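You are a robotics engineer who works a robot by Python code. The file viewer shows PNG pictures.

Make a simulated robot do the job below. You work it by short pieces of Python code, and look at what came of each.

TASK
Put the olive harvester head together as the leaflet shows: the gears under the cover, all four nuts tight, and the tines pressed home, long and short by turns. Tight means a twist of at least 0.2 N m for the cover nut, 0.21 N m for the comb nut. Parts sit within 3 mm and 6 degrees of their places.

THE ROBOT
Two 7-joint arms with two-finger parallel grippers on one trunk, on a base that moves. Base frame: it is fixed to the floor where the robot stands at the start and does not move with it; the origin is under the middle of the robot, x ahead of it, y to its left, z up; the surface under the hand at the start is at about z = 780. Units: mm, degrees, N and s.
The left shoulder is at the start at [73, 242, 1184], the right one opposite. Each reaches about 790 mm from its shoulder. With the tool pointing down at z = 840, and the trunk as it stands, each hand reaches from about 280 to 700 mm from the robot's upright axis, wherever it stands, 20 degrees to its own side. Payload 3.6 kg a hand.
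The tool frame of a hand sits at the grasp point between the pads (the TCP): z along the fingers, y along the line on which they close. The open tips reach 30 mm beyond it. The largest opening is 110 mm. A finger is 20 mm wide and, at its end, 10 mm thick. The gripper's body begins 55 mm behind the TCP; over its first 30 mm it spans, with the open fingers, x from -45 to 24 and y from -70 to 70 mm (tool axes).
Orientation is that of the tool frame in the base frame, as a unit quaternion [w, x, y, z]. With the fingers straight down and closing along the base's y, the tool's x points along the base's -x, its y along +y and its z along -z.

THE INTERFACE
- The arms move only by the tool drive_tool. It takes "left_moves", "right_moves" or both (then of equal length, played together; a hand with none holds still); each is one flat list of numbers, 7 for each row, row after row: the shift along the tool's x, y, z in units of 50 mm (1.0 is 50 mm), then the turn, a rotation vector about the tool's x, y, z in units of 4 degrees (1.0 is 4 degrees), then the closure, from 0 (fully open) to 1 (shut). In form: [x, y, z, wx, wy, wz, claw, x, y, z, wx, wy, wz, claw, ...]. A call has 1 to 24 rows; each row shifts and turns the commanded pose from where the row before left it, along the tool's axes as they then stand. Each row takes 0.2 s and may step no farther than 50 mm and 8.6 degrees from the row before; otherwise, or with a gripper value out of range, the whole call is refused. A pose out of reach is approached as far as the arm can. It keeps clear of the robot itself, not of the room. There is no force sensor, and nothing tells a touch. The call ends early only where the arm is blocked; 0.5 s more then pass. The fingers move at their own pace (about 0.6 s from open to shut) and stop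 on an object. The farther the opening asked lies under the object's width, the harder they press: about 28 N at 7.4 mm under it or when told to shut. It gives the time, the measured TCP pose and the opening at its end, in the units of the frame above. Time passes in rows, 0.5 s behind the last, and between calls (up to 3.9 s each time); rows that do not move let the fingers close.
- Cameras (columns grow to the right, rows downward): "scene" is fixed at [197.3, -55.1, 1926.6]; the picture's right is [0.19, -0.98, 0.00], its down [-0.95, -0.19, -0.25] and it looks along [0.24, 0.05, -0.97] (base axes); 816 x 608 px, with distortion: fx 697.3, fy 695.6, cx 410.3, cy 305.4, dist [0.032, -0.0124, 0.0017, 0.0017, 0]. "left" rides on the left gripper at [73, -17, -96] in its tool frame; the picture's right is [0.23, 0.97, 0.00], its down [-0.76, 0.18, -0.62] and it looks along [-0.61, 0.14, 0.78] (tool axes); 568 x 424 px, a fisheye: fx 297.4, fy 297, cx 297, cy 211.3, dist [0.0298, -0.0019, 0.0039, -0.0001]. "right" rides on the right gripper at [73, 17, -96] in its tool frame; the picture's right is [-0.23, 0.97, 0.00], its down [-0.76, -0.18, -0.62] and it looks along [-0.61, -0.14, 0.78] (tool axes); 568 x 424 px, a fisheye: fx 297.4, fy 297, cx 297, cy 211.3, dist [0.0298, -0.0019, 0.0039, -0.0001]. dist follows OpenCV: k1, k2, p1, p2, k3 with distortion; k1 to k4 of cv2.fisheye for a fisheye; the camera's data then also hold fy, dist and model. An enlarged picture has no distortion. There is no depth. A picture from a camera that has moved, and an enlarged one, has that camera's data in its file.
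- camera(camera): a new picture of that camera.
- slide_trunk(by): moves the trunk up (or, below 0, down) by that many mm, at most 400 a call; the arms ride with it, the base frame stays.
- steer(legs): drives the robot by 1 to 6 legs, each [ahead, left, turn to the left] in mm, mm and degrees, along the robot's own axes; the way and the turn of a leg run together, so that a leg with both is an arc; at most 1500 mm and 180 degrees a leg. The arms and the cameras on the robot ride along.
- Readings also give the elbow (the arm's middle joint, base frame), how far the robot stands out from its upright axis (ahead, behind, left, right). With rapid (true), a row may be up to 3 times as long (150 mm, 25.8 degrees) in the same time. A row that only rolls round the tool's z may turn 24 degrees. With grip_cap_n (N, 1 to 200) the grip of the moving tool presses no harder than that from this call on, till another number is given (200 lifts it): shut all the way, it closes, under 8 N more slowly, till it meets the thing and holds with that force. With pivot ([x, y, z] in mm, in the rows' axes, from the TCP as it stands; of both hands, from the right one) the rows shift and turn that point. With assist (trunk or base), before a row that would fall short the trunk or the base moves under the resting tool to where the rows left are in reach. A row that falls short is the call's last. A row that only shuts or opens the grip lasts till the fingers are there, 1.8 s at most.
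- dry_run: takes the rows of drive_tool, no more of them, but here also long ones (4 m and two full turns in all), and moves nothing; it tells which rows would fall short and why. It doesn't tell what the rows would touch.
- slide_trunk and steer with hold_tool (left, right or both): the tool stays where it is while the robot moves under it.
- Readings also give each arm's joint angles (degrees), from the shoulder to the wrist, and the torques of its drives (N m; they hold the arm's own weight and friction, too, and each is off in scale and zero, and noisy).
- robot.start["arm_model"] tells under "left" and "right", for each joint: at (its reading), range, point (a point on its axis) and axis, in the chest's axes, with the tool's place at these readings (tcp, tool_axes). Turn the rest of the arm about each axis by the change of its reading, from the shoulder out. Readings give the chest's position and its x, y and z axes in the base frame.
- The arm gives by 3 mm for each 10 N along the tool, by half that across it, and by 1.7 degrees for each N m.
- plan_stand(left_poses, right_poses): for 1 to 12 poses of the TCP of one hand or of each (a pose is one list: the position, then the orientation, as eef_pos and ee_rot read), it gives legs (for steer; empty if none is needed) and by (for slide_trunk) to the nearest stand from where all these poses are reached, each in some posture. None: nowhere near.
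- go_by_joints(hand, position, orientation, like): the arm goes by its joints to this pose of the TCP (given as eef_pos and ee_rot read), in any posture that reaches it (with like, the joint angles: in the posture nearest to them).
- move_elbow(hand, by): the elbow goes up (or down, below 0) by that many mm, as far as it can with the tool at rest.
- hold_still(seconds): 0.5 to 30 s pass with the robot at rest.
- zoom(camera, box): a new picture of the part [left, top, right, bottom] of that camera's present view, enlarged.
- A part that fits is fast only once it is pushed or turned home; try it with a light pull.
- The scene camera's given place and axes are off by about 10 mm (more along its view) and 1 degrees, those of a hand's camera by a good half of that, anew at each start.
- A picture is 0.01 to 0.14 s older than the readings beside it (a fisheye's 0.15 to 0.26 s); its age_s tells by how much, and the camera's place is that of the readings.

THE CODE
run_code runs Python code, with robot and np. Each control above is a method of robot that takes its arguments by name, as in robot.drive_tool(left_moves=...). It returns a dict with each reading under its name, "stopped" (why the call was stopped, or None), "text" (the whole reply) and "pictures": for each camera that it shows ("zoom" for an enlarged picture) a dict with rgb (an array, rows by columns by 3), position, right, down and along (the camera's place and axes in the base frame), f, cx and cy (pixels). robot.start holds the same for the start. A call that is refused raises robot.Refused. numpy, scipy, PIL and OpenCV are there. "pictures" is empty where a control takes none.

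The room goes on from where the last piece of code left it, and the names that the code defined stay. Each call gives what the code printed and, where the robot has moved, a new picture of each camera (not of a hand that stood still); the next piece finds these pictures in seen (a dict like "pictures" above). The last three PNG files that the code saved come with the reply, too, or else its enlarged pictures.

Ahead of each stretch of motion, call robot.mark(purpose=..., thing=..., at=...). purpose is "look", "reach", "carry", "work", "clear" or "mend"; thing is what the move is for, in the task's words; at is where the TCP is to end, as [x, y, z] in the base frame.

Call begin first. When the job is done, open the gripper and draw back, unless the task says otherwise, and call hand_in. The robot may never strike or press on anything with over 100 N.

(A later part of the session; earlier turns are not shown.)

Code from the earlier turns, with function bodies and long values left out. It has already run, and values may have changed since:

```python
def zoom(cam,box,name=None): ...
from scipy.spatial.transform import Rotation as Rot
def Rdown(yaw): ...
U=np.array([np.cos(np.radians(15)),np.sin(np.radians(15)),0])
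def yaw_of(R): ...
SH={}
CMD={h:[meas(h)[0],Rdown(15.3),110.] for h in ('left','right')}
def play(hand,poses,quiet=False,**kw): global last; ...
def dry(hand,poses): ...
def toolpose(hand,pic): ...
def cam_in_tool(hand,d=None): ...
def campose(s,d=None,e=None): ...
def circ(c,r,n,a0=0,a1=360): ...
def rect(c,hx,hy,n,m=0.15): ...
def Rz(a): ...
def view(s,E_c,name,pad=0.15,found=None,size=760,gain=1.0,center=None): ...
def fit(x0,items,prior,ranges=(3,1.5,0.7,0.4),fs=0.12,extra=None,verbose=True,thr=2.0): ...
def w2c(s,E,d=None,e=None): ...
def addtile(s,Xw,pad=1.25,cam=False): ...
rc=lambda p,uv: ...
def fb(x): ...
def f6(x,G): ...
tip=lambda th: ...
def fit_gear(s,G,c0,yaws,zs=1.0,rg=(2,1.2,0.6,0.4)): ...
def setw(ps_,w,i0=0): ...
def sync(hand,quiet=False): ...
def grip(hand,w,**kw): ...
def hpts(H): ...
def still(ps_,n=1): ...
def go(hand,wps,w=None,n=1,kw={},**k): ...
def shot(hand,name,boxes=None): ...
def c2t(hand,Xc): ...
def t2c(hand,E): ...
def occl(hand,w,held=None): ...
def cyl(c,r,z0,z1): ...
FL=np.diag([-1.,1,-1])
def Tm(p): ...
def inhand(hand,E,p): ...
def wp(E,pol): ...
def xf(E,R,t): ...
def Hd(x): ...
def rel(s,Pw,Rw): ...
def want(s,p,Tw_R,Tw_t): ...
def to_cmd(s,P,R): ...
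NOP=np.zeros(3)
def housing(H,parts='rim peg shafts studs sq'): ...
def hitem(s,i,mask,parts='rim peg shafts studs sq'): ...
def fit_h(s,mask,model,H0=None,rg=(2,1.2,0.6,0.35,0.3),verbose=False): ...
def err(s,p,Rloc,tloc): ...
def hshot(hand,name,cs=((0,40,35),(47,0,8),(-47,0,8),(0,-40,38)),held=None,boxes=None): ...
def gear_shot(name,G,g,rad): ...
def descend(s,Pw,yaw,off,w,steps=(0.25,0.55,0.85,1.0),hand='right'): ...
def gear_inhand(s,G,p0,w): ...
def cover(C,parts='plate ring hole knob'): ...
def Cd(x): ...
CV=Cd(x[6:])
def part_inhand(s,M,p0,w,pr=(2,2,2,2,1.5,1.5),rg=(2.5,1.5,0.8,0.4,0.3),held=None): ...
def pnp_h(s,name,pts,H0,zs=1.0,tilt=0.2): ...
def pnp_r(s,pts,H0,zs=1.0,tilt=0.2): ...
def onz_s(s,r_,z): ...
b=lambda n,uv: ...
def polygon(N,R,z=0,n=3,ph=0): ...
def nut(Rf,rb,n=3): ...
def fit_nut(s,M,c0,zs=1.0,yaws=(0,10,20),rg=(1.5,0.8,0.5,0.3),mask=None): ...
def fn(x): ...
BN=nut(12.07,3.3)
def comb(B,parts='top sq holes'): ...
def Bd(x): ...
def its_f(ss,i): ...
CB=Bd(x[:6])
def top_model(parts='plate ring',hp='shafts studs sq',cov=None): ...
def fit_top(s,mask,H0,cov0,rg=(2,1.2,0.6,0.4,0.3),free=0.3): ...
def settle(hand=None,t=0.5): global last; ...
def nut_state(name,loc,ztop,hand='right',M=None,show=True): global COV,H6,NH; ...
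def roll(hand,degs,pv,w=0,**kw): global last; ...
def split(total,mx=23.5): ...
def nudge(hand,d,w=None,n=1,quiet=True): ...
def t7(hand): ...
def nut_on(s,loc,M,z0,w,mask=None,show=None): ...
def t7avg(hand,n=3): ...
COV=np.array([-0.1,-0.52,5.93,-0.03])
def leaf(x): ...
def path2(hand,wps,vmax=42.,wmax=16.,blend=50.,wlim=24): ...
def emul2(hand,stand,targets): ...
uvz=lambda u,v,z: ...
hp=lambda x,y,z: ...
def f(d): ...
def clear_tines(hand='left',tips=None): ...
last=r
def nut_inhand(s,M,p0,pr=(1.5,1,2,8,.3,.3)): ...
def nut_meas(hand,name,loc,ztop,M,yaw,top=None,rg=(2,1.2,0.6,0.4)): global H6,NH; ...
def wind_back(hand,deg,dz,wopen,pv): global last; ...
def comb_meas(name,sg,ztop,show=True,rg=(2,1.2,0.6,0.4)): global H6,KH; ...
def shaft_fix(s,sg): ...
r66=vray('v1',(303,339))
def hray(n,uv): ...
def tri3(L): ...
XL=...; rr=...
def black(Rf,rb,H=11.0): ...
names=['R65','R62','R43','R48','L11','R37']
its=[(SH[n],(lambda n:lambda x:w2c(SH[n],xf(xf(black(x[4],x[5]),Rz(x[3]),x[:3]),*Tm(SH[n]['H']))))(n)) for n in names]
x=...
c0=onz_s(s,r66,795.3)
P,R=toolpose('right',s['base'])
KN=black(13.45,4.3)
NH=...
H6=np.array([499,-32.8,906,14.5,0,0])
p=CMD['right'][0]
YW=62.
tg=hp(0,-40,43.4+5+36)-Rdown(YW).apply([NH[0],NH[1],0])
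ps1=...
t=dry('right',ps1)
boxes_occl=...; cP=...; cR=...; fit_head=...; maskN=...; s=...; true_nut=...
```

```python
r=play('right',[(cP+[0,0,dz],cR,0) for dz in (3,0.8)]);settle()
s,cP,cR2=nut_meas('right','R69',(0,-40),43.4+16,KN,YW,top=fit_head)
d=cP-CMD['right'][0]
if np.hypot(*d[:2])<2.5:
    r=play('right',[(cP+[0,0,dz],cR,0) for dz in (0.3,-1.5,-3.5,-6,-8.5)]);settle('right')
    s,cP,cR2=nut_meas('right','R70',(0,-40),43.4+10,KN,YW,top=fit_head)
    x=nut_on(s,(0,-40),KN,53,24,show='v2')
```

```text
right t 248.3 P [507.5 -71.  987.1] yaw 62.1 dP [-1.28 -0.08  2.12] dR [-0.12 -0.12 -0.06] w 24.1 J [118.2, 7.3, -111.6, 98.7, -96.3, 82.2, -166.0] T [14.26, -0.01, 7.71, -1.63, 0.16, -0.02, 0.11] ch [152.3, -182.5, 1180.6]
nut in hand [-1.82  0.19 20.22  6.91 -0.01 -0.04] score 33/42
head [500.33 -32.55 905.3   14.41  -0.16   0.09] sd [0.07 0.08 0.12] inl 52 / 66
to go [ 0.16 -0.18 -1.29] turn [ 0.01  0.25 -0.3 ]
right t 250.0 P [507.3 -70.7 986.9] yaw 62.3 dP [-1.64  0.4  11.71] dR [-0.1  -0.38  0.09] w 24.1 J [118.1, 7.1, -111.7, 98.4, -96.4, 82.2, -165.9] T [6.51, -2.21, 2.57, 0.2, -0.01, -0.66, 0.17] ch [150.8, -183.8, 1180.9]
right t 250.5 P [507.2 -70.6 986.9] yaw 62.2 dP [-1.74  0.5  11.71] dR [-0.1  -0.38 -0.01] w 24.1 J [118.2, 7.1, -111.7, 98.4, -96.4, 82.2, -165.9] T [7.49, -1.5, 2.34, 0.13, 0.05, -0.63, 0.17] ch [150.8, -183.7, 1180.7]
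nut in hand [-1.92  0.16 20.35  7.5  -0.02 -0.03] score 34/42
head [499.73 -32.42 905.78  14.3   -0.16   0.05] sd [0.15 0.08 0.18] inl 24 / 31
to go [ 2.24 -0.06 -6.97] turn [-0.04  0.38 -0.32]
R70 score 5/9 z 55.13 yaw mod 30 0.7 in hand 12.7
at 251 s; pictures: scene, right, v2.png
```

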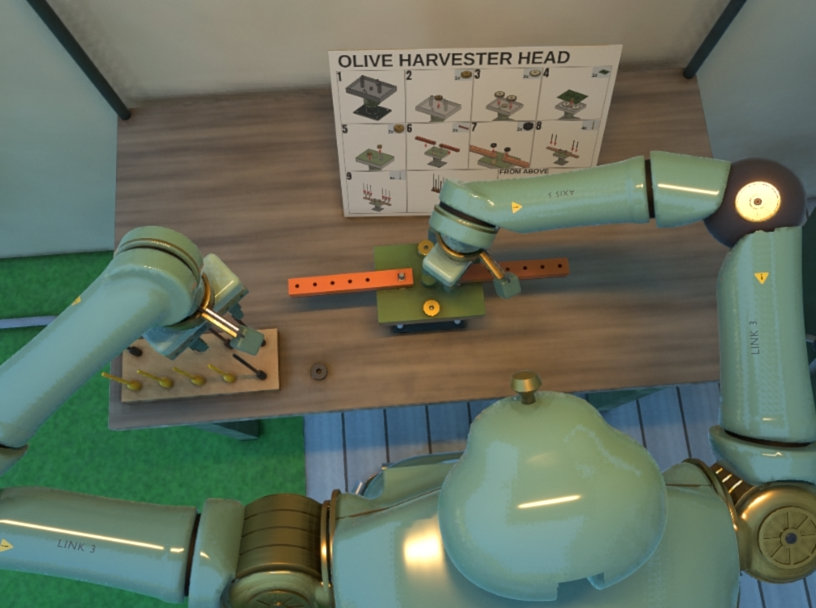

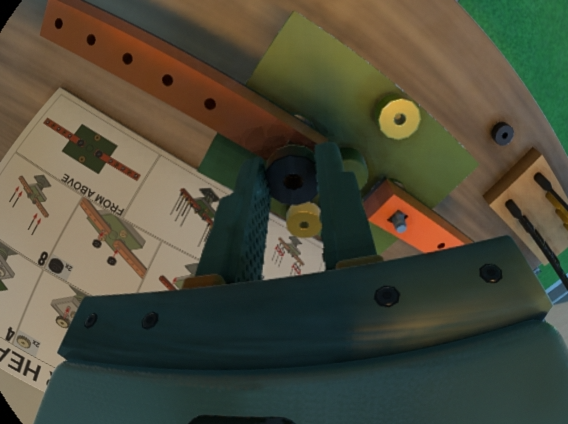

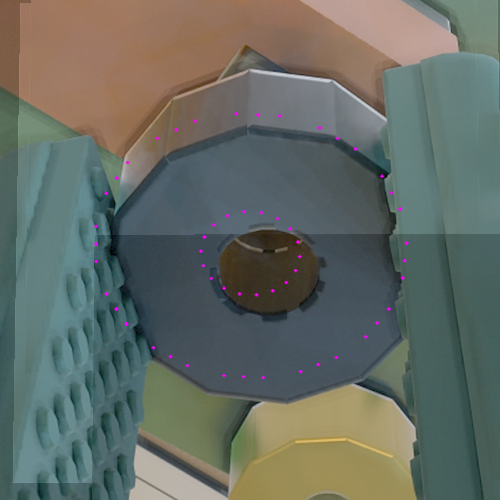

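```python
GREEN=np.array([-0.7,0.7,0.1])
def head_model(KK_,shafts=(1,-1),nutz=21.3):
    Mc=wp(xf(cover(CV,'plate'),Rz(COV[3]),COV[:3]),GREEN)
    return np.vstack([Mc]+[xf(comb(CB,'top holes'),*Tm(KK_[g_])) for g_ in (1,-1)]+[wp(circ((0,40*g_,43.4),3.04,16),NOP) for g_ in shafts]+[wp(circ((47.2*g_,0,nutz),3.35,16),NOP) for g_ in (1,-1)])
def inl(f,x,ob):
    I,M,N,D,Zc=ob;X=f(x)[I,:3];rr=np.abs(((X[:,:2]/X[:,2:]-M)*N).sum(1)*Zc*Zc/D);return '%d/%d'%((rr<0.12).sum(),len(rr))
def KKx(x): return {1:np.r_[x[0],40+x[1],x[2],90+x[3],x[4],x[5]],-1:np.r_[x[6],-40+x[7],x[8],-90+x[9],x[10],x[11]]}
KX=np.array([0,0,32.2,0,0,0,0,0,32.1,0,0,0.])
def fit_all(s,mask,H0,KX0,rg=(2.5,1.5,0.8,0.5,0.3),kpr=(0.2,0.2,0.2,0.7,0.7,0.3),shafts=(1,-1)):
    bm=boxes_occl(s,H0);mk_=lambda E:mask(E)&bm(E)
    f=lambda x:w2c(s,xf(head_model(KKx(x[6:]),shafts),*Tm(x[:6])))
    x,sd,obs=fit(np.r_[H0,KX0],[(s,f,mk_)],[2,2,2,0.7,.2,.2]+list(kpr)*2,ranges=rg,verbose=False)
    print(s['name'],'head',x[:6],'sd',sd[:3],'inl',inl(f,x,obs[0]),'\n   combs',x[6:]);s['H']=x[:6];s['obs']=obs[0];s['E']=f(x);return x[:6],x[6:]
for n in ('R68','R69','R70'):
    s=SH[n];H_,K_=fit_all(s,maskN,np.array([499,-32.8,906,14.5,0,0]),KX)
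    P,R=toolpose('right',s['base']);Rh,th=Tm(H_);print('   nut top',Rh.T@(P+R@NH[:3]-th))
view(s,s['E'],'v1',size=1000,center=np.r_[t2c('right',circ((5,0,45),0,1))[0,:3],0.6],found=s['obs'][1])
```

```text
R68 head [498.18 -33.62 906.54  14.5    0.08   0.38] sd [0.05 0.08 0.11] inl 178/213 
   combs [ 0.17  0.   32.3   0.63 -0.18 -0.06  0.37 -0.32 32.21 -0.08  1.64  0.03]
   nut top [ -0.72 -41.03  65.2 ]
R69 head [500.2  -33.   905.72  14.58   0.1    0.27] sd [0.05 0.07 0.11] inl 150/178 
   combs [ 0.15  0.   32.29  0.57 -0.17 -0.05  0.28 -0.31 32.2  -0.28  1.23  0.  ]
   nut top [  0.05 -39.03  60.34]
R70 head [497.29 -33.38 906.26  14.63   0.09   0.34] sd [0.05 0.07 0.11] inl 189/209 
   combs [ 0.17  0.   32.29  0.61 -0.19 -0.05  0.34 -0.33 32.23 -0.16  1.46 -0.01]
   nut top [  0.05 -38.74  60.1 ]
at 251 s; pictures: v1.png
```

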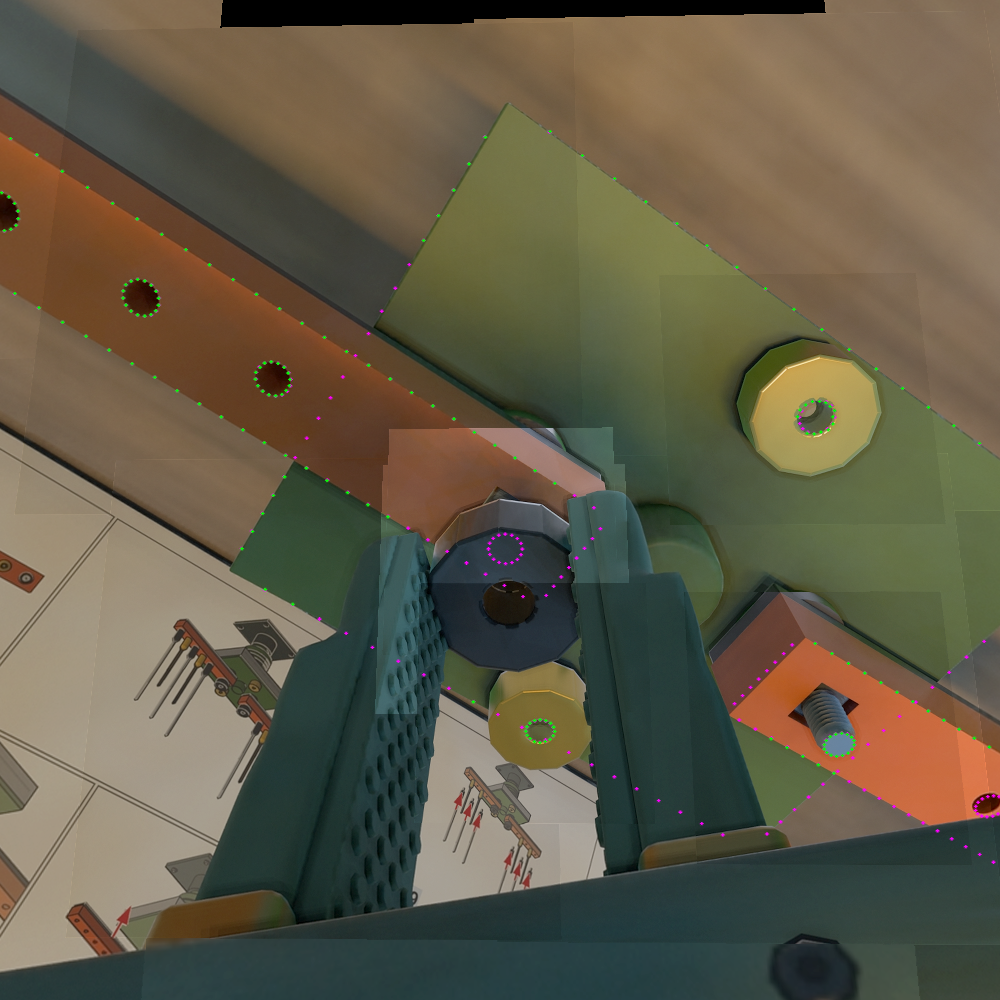

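```python
import inspect
from PIL import Image
for c in ['scene','right','left']:
    r=robot.camera(camera=c);im=Image.fromarray(r['pictures'][c]['rgb']);im=im.resize((im.width*2,im.height*2),Image.LANCZOS) if c!='scene' else im.resize((im.width*3//2,im.height*3//2),Image.LANCZOS);im.save(f'/tmp/cur_{c}.png')
```

```text
at 251 s; pictures: cur_scene.png, cur_right.png, cur_left.png
```

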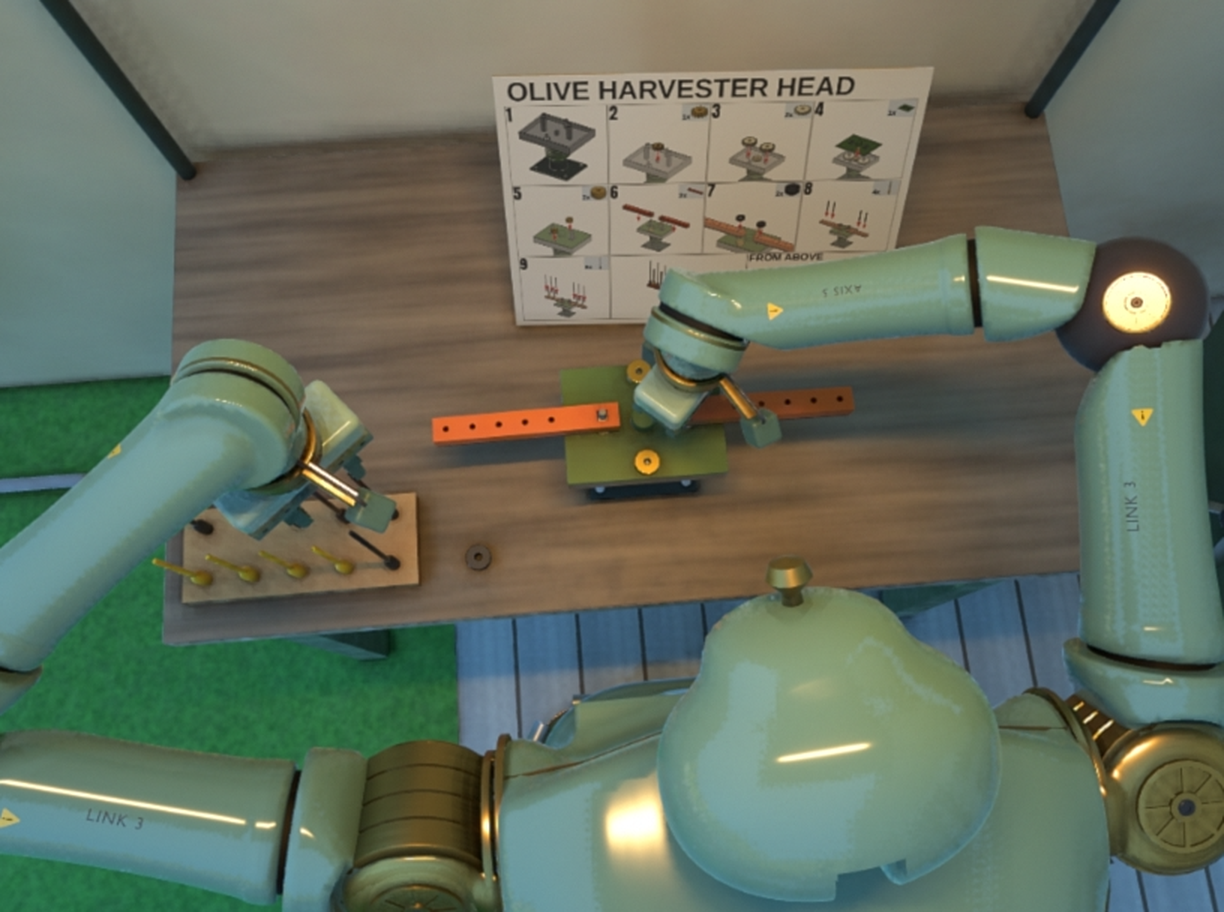

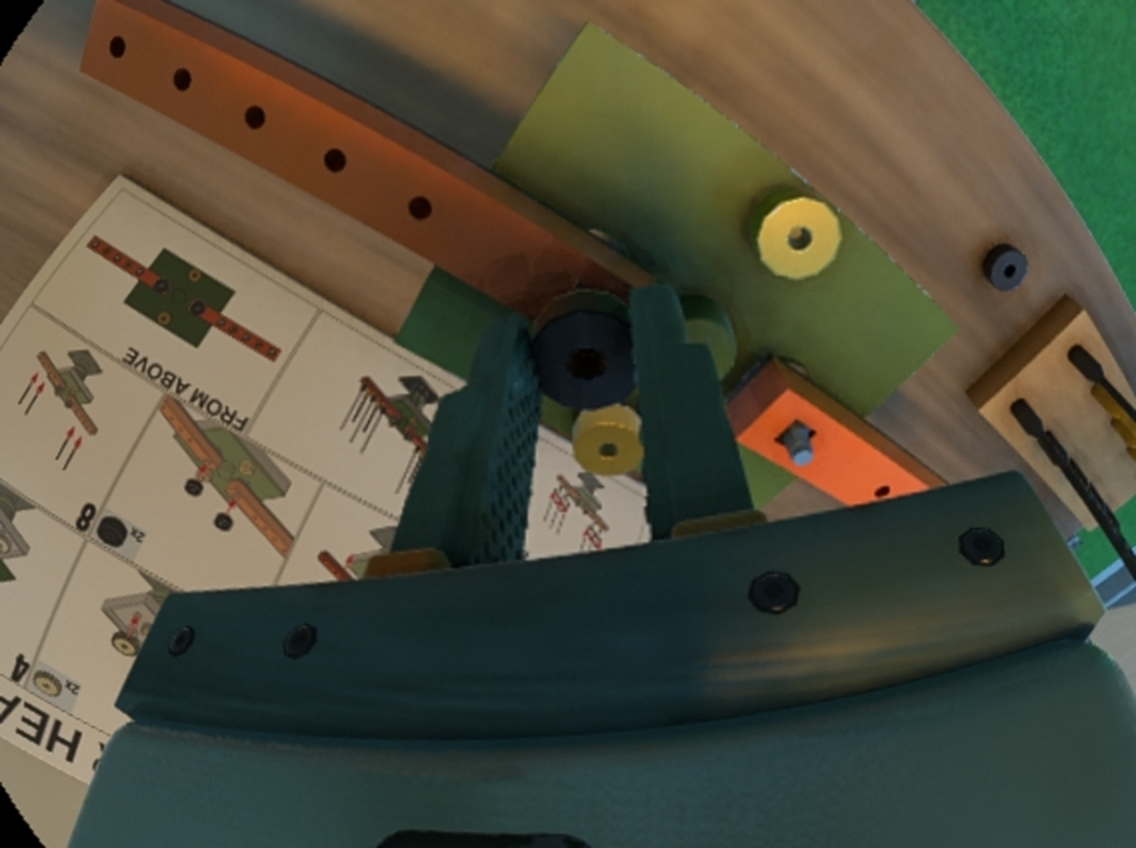

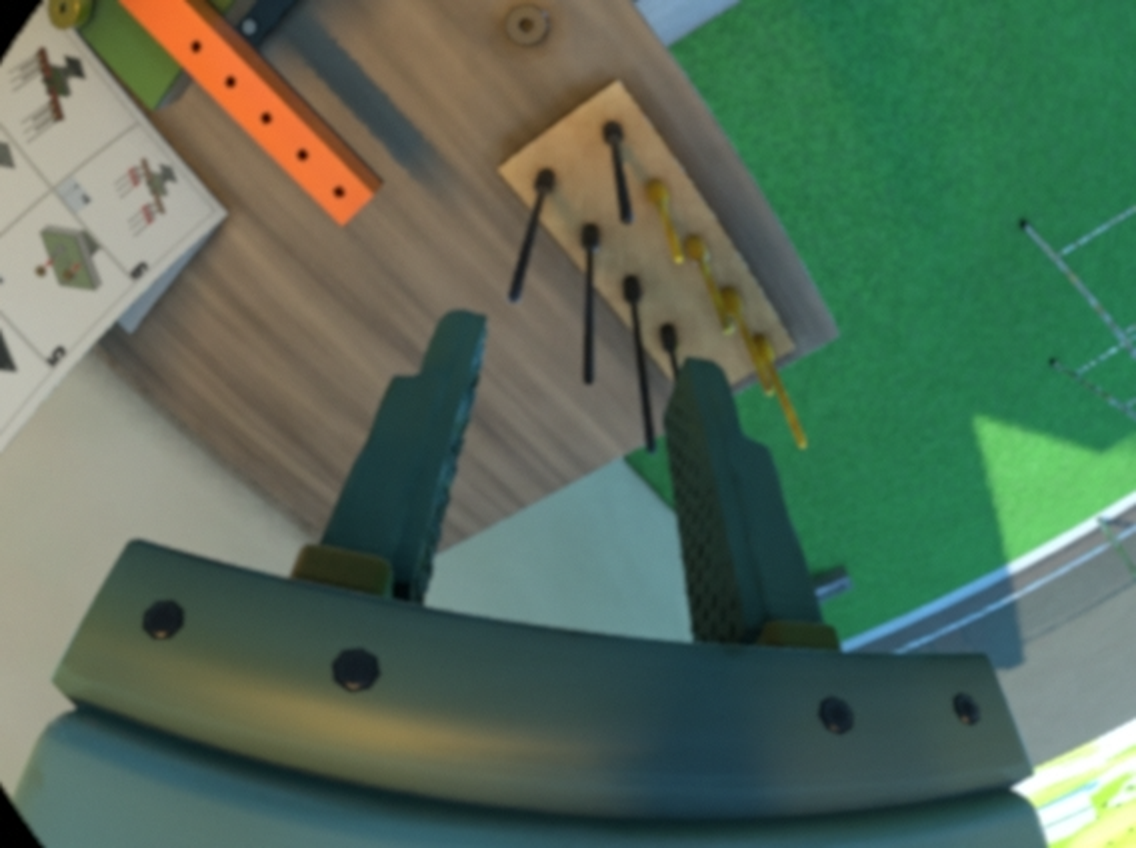

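```python
KX=np.array([0.17,0,32.29,0.6,-0.19,-0.05, 0.34,-0.33,32.23,-0.16,1.46,0])
def in_head(s,p):
    Rh_,th_=Tm(s['H']);P,R=toolpose(s['hand'],s['base']);return Rh_.T@(P+R@np.array(p[:3])-th_), np.degrees(Rot.from_matrix(Rh_.T@R@FL).as_rotvec())
for n in ['R67','R68','R69','R70']:
    s=SH[n]
    try:
        p=nut_inhand(s,KN,NH);H,kx=fit_all(s,maskN,s.get('H',H6),KX)
        print(n,'cmd',s['cmd'][0],'nut top in head',in_head(s,true_nut('right',p)))
    except Exception as e: print(n,e)
```

```text
nut in hand [-1.61  0.25 19.87  7.35 -0.06 -0.11] score 28/42
R67 head [499.73 -32.42 905.78  14.3   -0.16   0.05] sd [2. 2. 2.] inl 0/0 
   combs [ 0.17  0.   32.29  0.6  -0.19 -0.05  0.34 -0.33 32.23 -0.16  1.46  0.  ]
R67 cmd [ 398.79 -149.88  814.8 ] nut top in head (array([-125.49,  -89.32, -109.45]), array([  0.65,   0.13, -90.04]))
nut in hand [-1.88  0.2  20.33  7.9   0.01 -0.03] score 35/42
R68 head [498.15 -33.58 906.48  14.5    0.08   0.43] sd [0.05 0.08 0.11] inl 172/197 
   combs [ 0.21  0.   32.34  0.76 -0.2  -0.13  0.41 -0.46 32.27 -0.02  1.83 -0.06]
R68 cmd [508.46 -73.1  990.4 ] nut top in head (array([ -0.81, -41.07,  65.3 ]), array([-0.45, -0.27, 47.33]))
nut in hand [-1.87  0.19 20.32  8.13  0.02 -0.05] score 33/42
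R69 head [500.15 -32.98 905.71  14.55   0.09   0.27] sd [0.05 0.07 0.1 ] inl 196/210 
   combs [ 0.2   0.   32.33  0.71 -0.2  -0.12  0.38 -0.48 32.28 -0.12  1.69 -0.1 ]
R69 cmd [508.78 -70.92 984.98] nut top in head (array([  0.06, -39.08,  60.38]), array([-0.49, -0.18, 47.74]))
nut in hand [-1.93  0.15 20.37  7.5  -0.02 -0.03] score 34/42
R70 head [497.25 -33.36 906.24  14.61   0.07   0.35] sd [0.05 0.07 0.1 ] inl 183/194 
   combs [ 0.21  0.   32.33  0.76 -0.22 -0.12  0.4  -0.48 32.29 -0.07  1.72 -0.1 ]
R70 cmd [508.94 -71.1  975.19] nut top in head (array([  0.08, -38.78,  60.09]), array([-0.6 , -0.43, 47.71]))
at 251 s; pictures: none, as the robot has not moved
```

```python
H6=np.array(SH['R69']['H']);Rh,th=Tm(H6);KX=np.array([0.2,0,32.33,0.73,-0.2,-0.12,0.39,-0.48,32.28,-0.1,1.7,-0.1])
robot.mark(purpose='mend',thing='right comb nut',at=[509,-72,986])
c=CMD['right'];R_=c[1]
play('right',[(np.array([508.9,-71.1,982.]),R_,0),(np.array([508.9,-71.2,986.4]),R_,0),(np.array([509.0,-72.0,986.4]),R_,0)],quiet=True);settle('right')
def nmeas(hand,name,mask,shafts=(1,-1)):
    global H6,KX,NH,Rh,th
    s=hshot(hand,name,held=circ((0,0,20.5),16,8));NH=nut_inhand(s,KN,NH)
    H6,KX_=fit_all(s,mask,H6,KX,shafts=shafts);Rh,th=Tm(H6);q,a=in_head(s,true_nut(hand,NH));print('cmd',s['cmd'][0],'nut top in head',q,a);return s,q
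s,q=nmeas('right','R71',maskN)
```

```text
right t 251.9 P [508.  -71.5 988.1] yaw 62.2 dP [-1.   0.5  1.7] dR [-0.22 -0.18 -0.01] w 24.1 J [118.4, 7.4, -111.6, 98.7, -96.2, 82.3, -166.1] T [14.68, 0.19, 8.07, -1.68, 0.18, 0.03, 0.15] ch [152.7, -181.8, 1179.8]
nut in hand [-1.89  0.17 20.33  7.63 -0.02 -0.04] score 35/42
R71 head [497.9  -33.48 906.87  14.59   0.14   0.36] sd [0.05 0.07 0.1 ] inl 213/229 
   combs [ 0.2   0.   32.36  0.76 -0.18 -0.2   0.36 -0.56 32.31 -0.06  1.85 -0.17]
cmd [509.  -72.  986.4] nut top in head [  0.69 -39.46  61.18] [-0.45 -0.21 47.75]
at 252 s; pictures: scene, 1355_zoom.png, 1356_zoom.png, 1357_zoom.png
```

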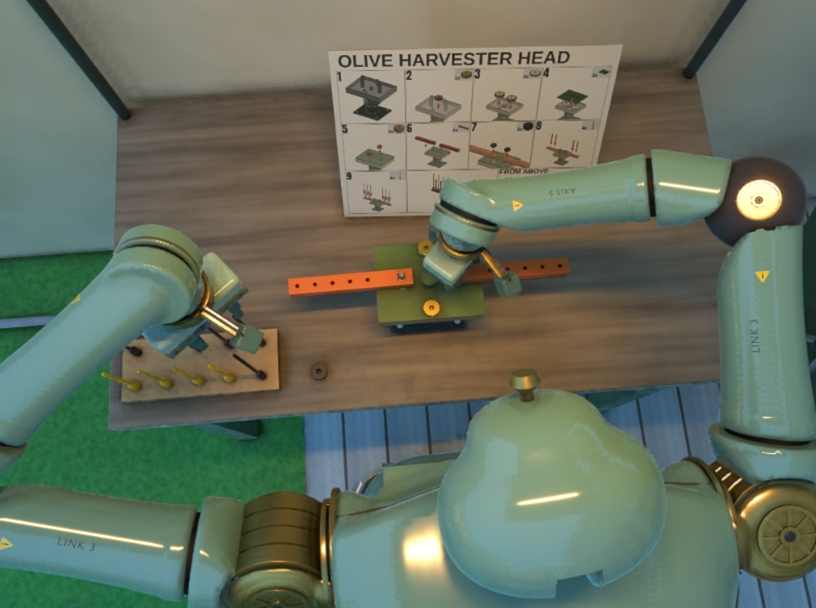

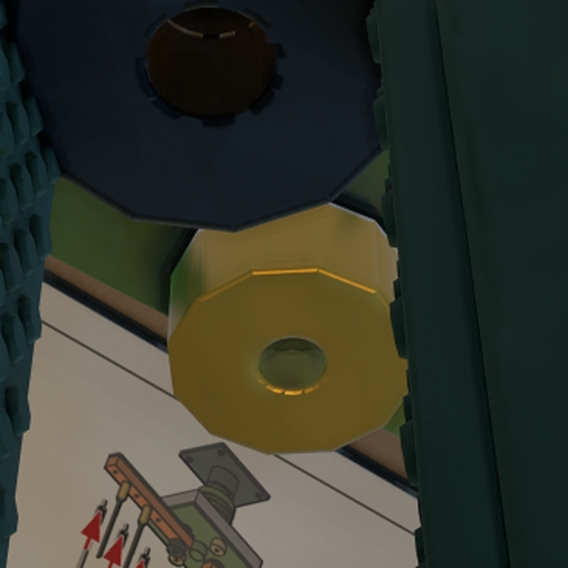

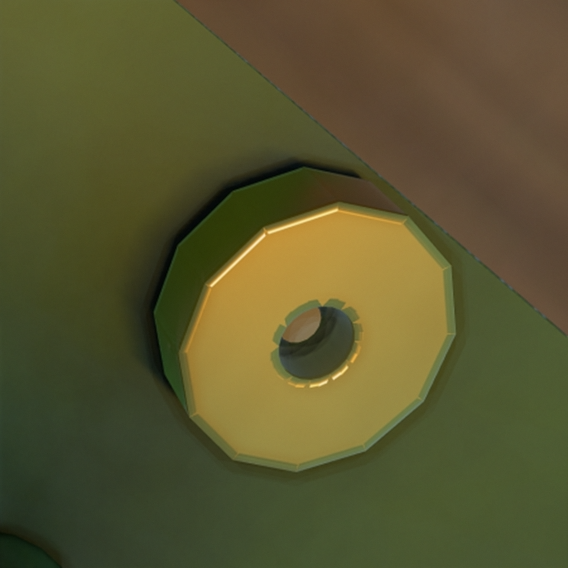

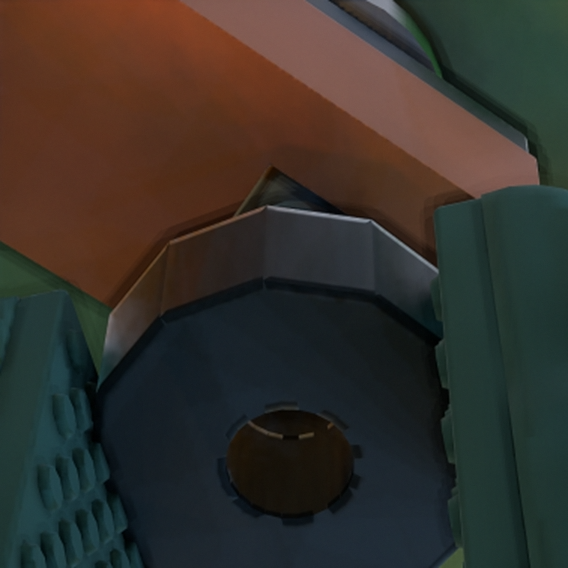

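```python
robot.mark(purpose='carry',thing='right comb nut',at=[508.4,-72.8,983])
d=Rh@np.array([-0.8,-0.6,0]);d[2]=0
c=CMD['right'];P0=c[0]+d
play('right',[(P0,R_,0),(P0,R_,0),(P0+[0,0,-1.7],R_,0),(P0+[0,0,-3.5],R_,0)],quiet=True);settle('right')
s,q=nmeas('right','R72',maskN)
```

```text
right t 253.7 P [507.9 -73.1 986.6] yaw 62.1 dP [-0.48 -0.32  3.7 ] dR [-0.1   0.29 -0.06] w 24.1 J [117.9, 7.5, -111.7, 98.7, -96.2, 82.1, -166.2] T [15.31, 0.06, 8.28, -2.17, 0.05, -0.12, 0.16] ch [151.6, -182.1, 1179.7]
nut in hand [-1.83  0.2  20.2   7.5  -0.   -0.05] score 33/42
R72 head [497.75 -35.58 903.66  14.55   0.02   0.31] sd [0.05 0.07 0.12] inl 102/108 
   combs [ 0.21  0.   32.35  0.79 -0.21 -0.16  0.39 -0.48 32.28 -0.07  1.69 -0.1 ]
cmd [508.38 -72.78 982.9 ] nut top in head [ -0.32 -39.23  60.34] [-0.2   0.08 47.74]
at 254 s; pictures: scene, right, 1372_zoom.png, 1373_zoom.png, 1374_zoom.png
```

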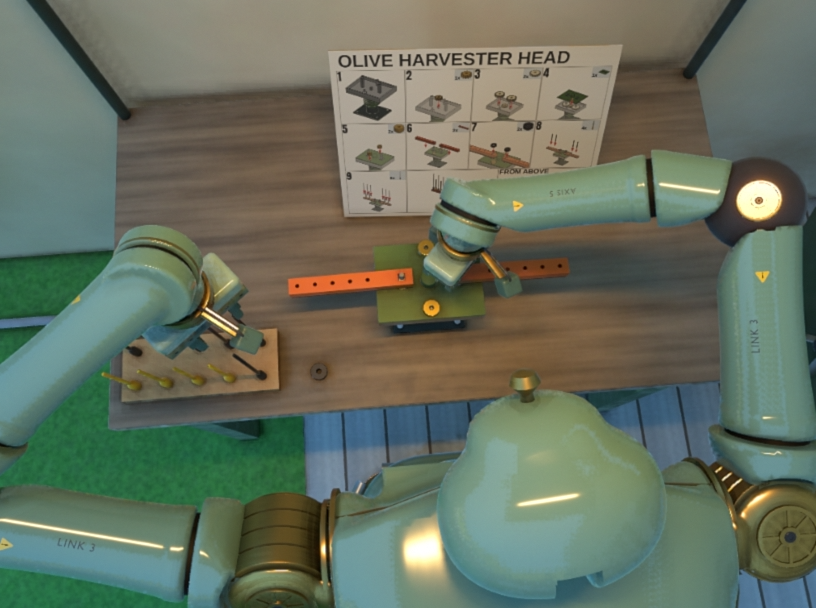

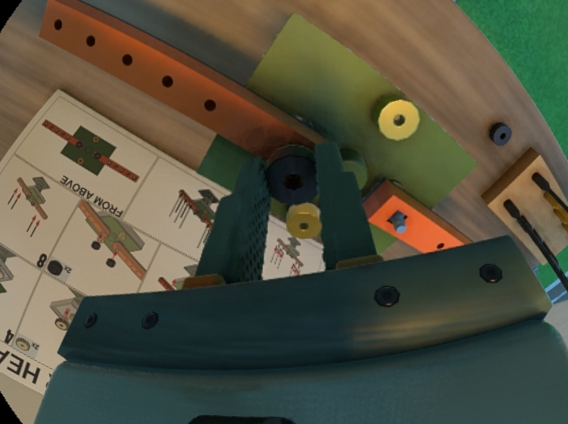

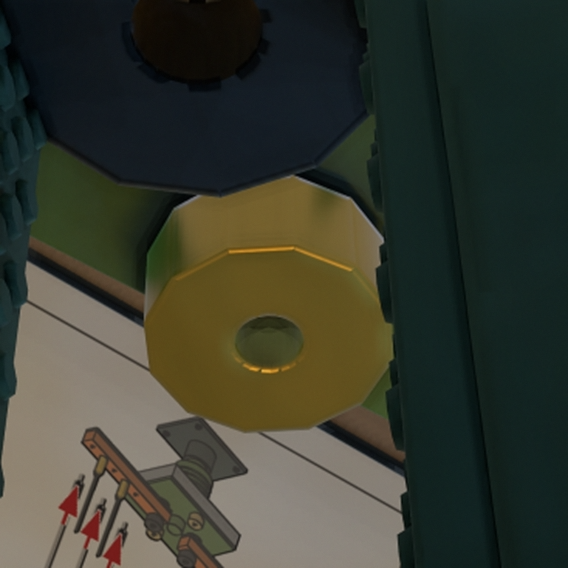

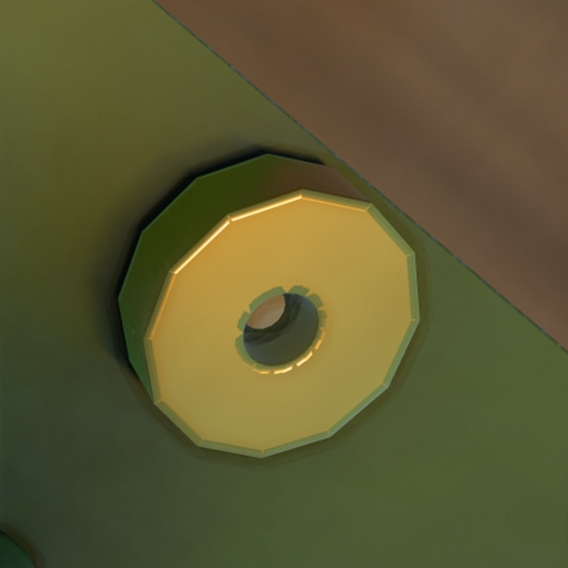

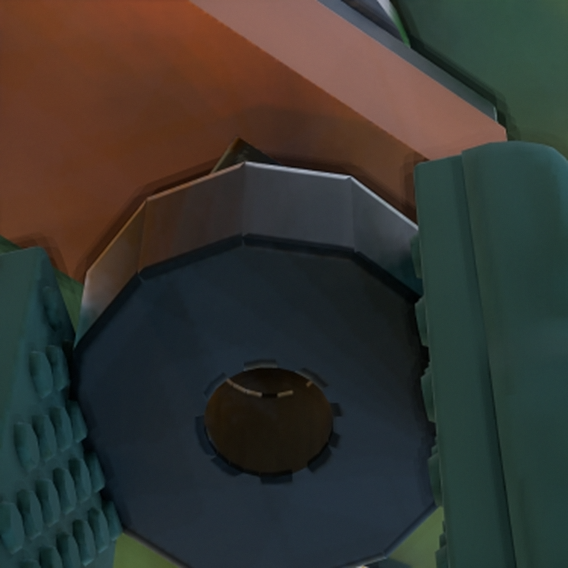

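```python
s=SH['R72']
for i in range(2):
    H6,kx=fit_all(s,maskN,H6,KX);print(in_head(s,true_nut('right',NH)))
E=s['E'];En=inhand('right',KN,NH)
view(s,np.vstack([E,En]),'v1',size=1100,found=s['obs'][1])
view(s,np.vstack([En,w2c(s,xf(wp(np.vstack([circ((0,-40,43.4),3.04,24),rect((0.39,-40.48,32.28),CB['hs']/2,CB['hs']/2,7)]),NOP),*Tm(H6)))]),'v2',size=1000,gain=1.6,pad=0.3)
print(np.unique(np.round(np.c_[np.hypot(KN[:,0],KN[:,1]),KN[:,2]],1),axis=0),CB)
```

```text
R72 head [497.74 -35.58 903.63  14.55  -0.06   0.34] sd [0.05 0.07 0.1 ] inl 184/197 
   combs [ 0.21  0.   32.36  0.77 -0.19 -0.19  0.4  -0.54 32.31 -0.07  1.77 -0.16]
(array([ -0.35, -39.3 ,  60.32]), array([-0.15,  0.01, 47.74]))
R72 head [497.74 -35.59 903.64  14.55  -0.1    0.36] sd [0.05 0.07 0.1 ] inl 184/195 
   combs [ 0.21  0.   32.36  0.77 -0.18 -0.19  0.38 -0.55 32.3  -0.07  1.81 -0.17]
(array([ -0.37, -39.33,  60.29]), array([-0.13, -0.03, 47.75]))
[[ 4.3  0. ]
 [13.4 -0.2]
 [13.6 -0.2]] {'e': 16, 'L': 166, 'hw': 12, 'hs': 10.54, 'h0': 50, 'dh': 26, 'rh': 3.2}
at 254 s; pictures: v1.png, v2.png
```

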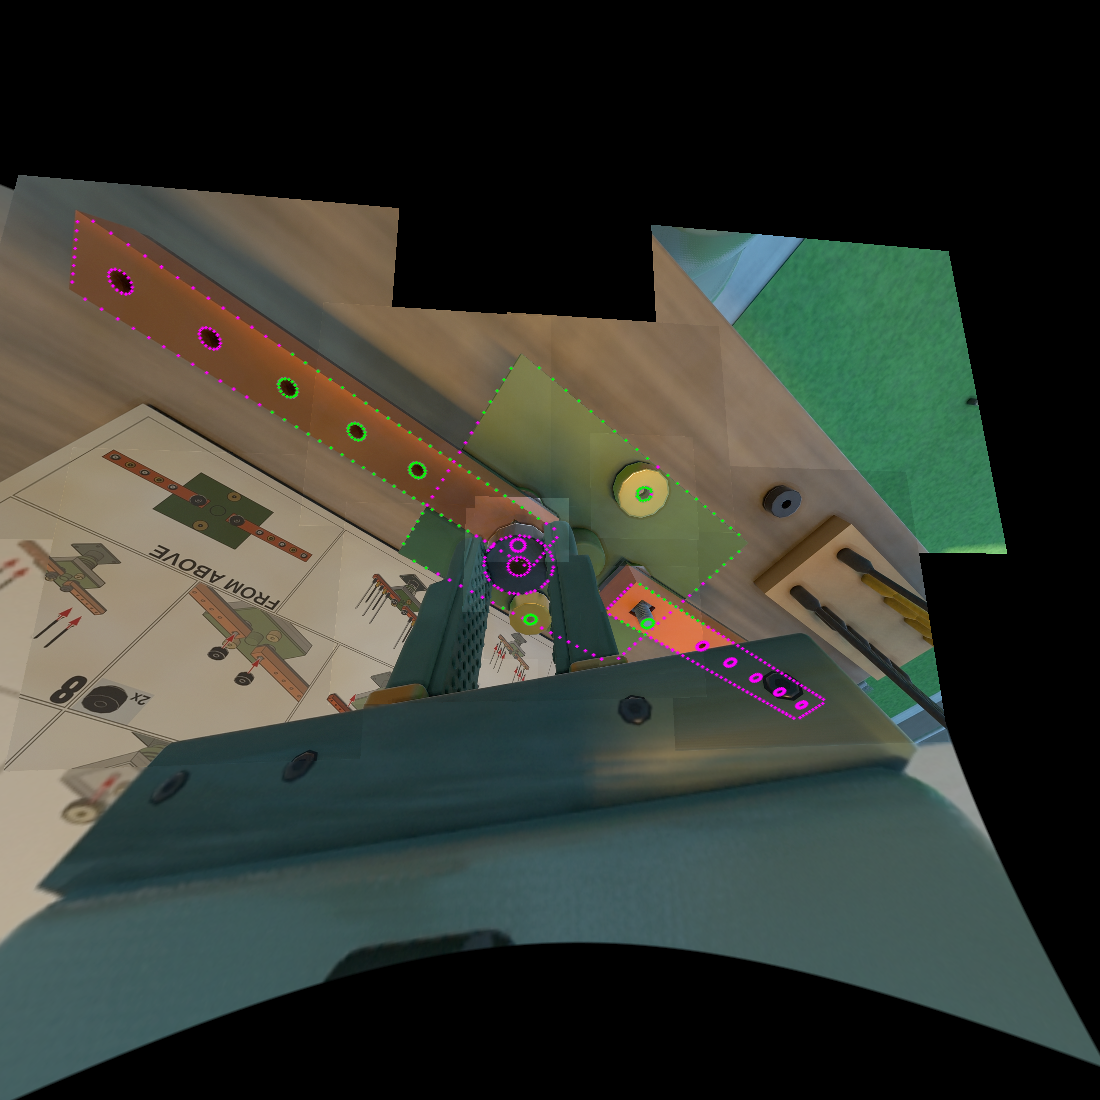

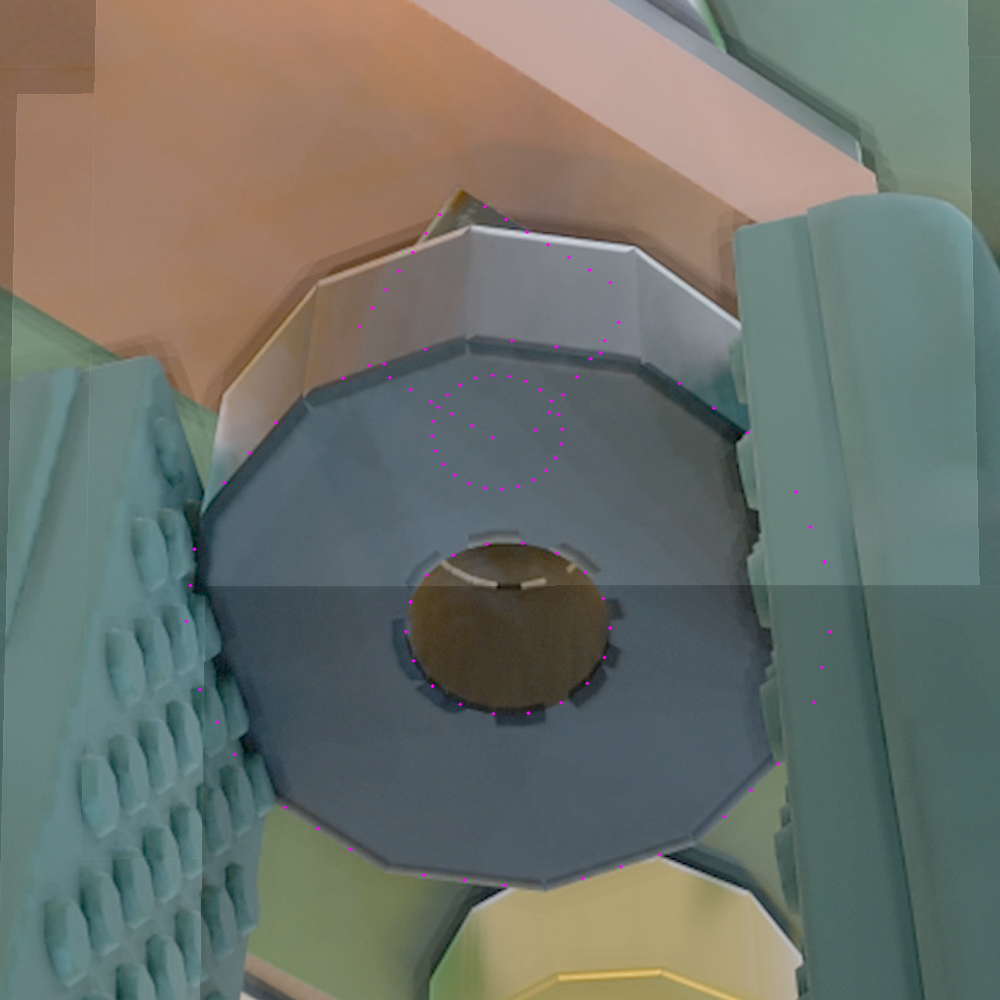

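```python
zoom('right',[470,103,530,163],'z1');zoom('right',[20,230,90,300],'z2');zoom('right',[370,190,430,250],'z3')
for n in ['z1','z2','z3']:
    im=np.array(Image.open(n+'.png').convert('RGB'));Image.fromarray((255*(im/255.)**0.6).astype(np.uint8)).resize((800,800),Image.BICUBIC).save(n+'.png')
```

```text
at 254 s; pictures: z1.png, z2.png, z3.png
```

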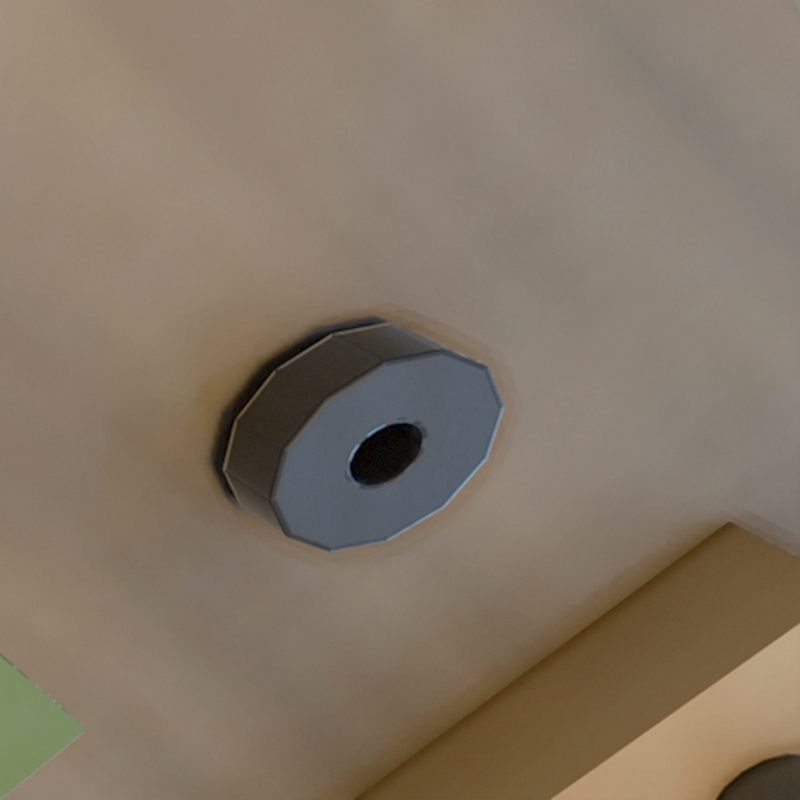

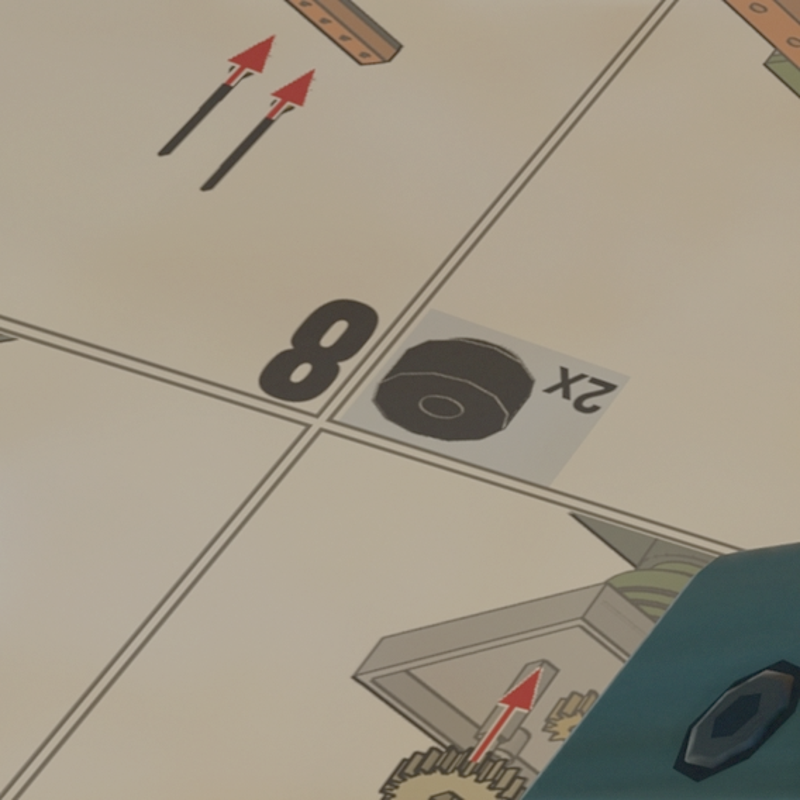

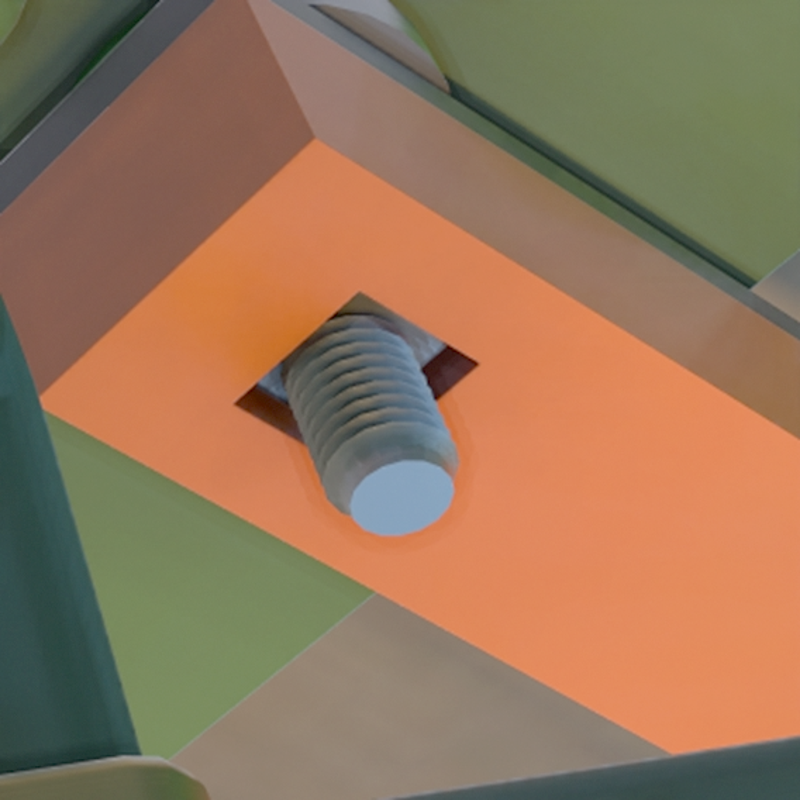

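```python
for n,s_ in SH.items():
    if n[0] in 'RL' and 'cmd' in s_:
        h=s_['hand'];print(n,s_['last']['t'],s_['cmd'][0],'yaw %.0f'%yaw_of(s_['cmd'][1]),s_['last'][h+'_grip_width'],'H' in s_)
print(np.unique(np.round(np.c_[np.hypot(BN[:,0],BN[:,1]),BN[:,2]],2),axis=0));print(np.unique(np.round(np.c_[np.hypot(KN[:,0],KN[:,1]),KN[:,2]],2),axis=0))
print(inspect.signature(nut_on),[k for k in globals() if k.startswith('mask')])
```

```text
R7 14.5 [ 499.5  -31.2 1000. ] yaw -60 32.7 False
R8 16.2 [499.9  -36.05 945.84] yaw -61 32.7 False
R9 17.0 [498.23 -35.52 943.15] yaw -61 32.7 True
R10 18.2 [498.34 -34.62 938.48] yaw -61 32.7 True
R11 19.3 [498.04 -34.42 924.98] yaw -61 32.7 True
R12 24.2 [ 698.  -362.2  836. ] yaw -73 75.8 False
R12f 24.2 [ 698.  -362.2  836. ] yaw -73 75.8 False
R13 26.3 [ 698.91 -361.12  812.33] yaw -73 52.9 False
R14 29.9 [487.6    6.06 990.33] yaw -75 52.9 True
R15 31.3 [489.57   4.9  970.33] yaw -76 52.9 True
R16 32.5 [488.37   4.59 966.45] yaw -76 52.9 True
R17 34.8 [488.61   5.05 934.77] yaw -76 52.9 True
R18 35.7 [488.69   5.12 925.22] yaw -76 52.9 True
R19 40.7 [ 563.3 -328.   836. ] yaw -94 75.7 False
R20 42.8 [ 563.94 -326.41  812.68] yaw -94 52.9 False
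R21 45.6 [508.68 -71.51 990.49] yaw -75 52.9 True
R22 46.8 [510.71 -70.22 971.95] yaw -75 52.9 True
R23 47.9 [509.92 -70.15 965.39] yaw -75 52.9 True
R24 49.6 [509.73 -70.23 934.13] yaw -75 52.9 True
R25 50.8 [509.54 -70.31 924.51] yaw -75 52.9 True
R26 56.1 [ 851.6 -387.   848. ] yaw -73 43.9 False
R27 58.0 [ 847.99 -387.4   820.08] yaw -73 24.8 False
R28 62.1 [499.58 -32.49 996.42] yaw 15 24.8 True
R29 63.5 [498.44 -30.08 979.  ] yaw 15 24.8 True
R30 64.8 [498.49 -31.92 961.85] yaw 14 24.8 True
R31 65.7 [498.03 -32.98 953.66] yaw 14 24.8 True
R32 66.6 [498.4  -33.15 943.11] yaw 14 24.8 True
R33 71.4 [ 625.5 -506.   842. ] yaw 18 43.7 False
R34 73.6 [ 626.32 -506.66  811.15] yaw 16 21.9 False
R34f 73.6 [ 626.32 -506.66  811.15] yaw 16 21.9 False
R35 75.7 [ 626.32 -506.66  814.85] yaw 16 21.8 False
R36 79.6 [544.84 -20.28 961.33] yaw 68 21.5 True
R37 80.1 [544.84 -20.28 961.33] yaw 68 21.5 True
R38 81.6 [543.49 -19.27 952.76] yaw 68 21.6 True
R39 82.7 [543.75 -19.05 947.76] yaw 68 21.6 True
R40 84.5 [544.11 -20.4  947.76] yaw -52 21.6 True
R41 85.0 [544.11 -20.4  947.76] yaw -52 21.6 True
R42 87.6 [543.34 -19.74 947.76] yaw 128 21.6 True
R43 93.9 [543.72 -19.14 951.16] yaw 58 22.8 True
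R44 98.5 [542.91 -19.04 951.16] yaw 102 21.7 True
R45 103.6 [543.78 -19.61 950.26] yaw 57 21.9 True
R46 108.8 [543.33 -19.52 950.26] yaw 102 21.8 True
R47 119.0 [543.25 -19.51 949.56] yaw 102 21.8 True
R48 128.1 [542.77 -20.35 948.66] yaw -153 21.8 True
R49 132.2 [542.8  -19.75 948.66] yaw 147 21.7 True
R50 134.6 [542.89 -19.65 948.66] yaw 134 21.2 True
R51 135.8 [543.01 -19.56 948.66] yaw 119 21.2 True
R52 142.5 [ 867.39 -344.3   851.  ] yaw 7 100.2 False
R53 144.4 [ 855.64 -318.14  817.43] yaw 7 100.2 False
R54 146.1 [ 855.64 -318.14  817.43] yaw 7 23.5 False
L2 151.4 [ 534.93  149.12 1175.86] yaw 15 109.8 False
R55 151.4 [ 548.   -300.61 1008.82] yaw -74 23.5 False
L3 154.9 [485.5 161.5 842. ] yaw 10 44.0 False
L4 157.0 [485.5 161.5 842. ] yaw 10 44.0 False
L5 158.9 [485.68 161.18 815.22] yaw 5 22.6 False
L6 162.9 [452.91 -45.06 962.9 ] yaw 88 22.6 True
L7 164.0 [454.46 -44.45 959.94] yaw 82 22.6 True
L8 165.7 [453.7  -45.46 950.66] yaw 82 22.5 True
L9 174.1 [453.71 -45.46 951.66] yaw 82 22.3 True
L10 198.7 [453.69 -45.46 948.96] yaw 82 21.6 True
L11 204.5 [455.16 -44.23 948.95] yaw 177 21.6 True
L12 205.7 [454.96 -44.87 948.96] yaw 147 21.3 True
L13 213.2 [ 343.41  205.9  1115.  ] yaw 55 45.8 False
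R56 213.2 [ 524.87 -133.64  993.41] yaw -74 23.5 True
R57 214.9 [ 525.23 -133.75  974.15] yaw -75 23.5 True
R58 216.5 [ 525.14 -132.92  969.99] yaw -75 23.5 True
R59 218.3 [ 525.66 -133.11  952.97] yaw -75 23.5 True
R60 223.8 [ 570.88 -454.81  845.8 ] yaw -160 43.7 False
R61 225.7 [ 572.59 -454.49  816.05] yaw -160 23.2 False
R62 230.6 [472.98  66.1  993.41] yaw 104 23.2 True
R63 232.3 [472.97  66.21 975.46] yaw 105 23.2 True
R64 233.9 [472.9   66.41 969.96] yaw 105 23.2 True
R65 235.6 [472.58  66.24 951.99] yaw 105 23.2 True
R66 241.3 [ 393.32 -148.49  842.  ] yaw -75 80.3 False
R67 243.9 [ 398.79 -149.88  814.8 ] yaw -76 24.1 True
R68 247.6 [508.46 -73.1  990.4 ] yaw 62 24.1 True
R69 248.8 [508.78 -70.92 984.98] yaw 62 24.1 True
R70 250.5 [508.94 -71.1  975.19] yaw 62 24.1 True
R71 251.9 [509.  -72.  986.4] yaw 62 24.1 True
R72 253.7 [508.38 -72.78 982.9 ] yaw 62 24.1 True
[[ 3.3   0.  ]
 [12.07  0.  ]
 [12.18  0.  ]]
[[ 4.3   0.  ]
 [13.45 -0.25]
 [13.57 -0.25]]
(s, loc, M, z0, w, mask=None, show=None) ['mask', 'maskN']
at 254 s; pictures: none, as the robot has not moved
```

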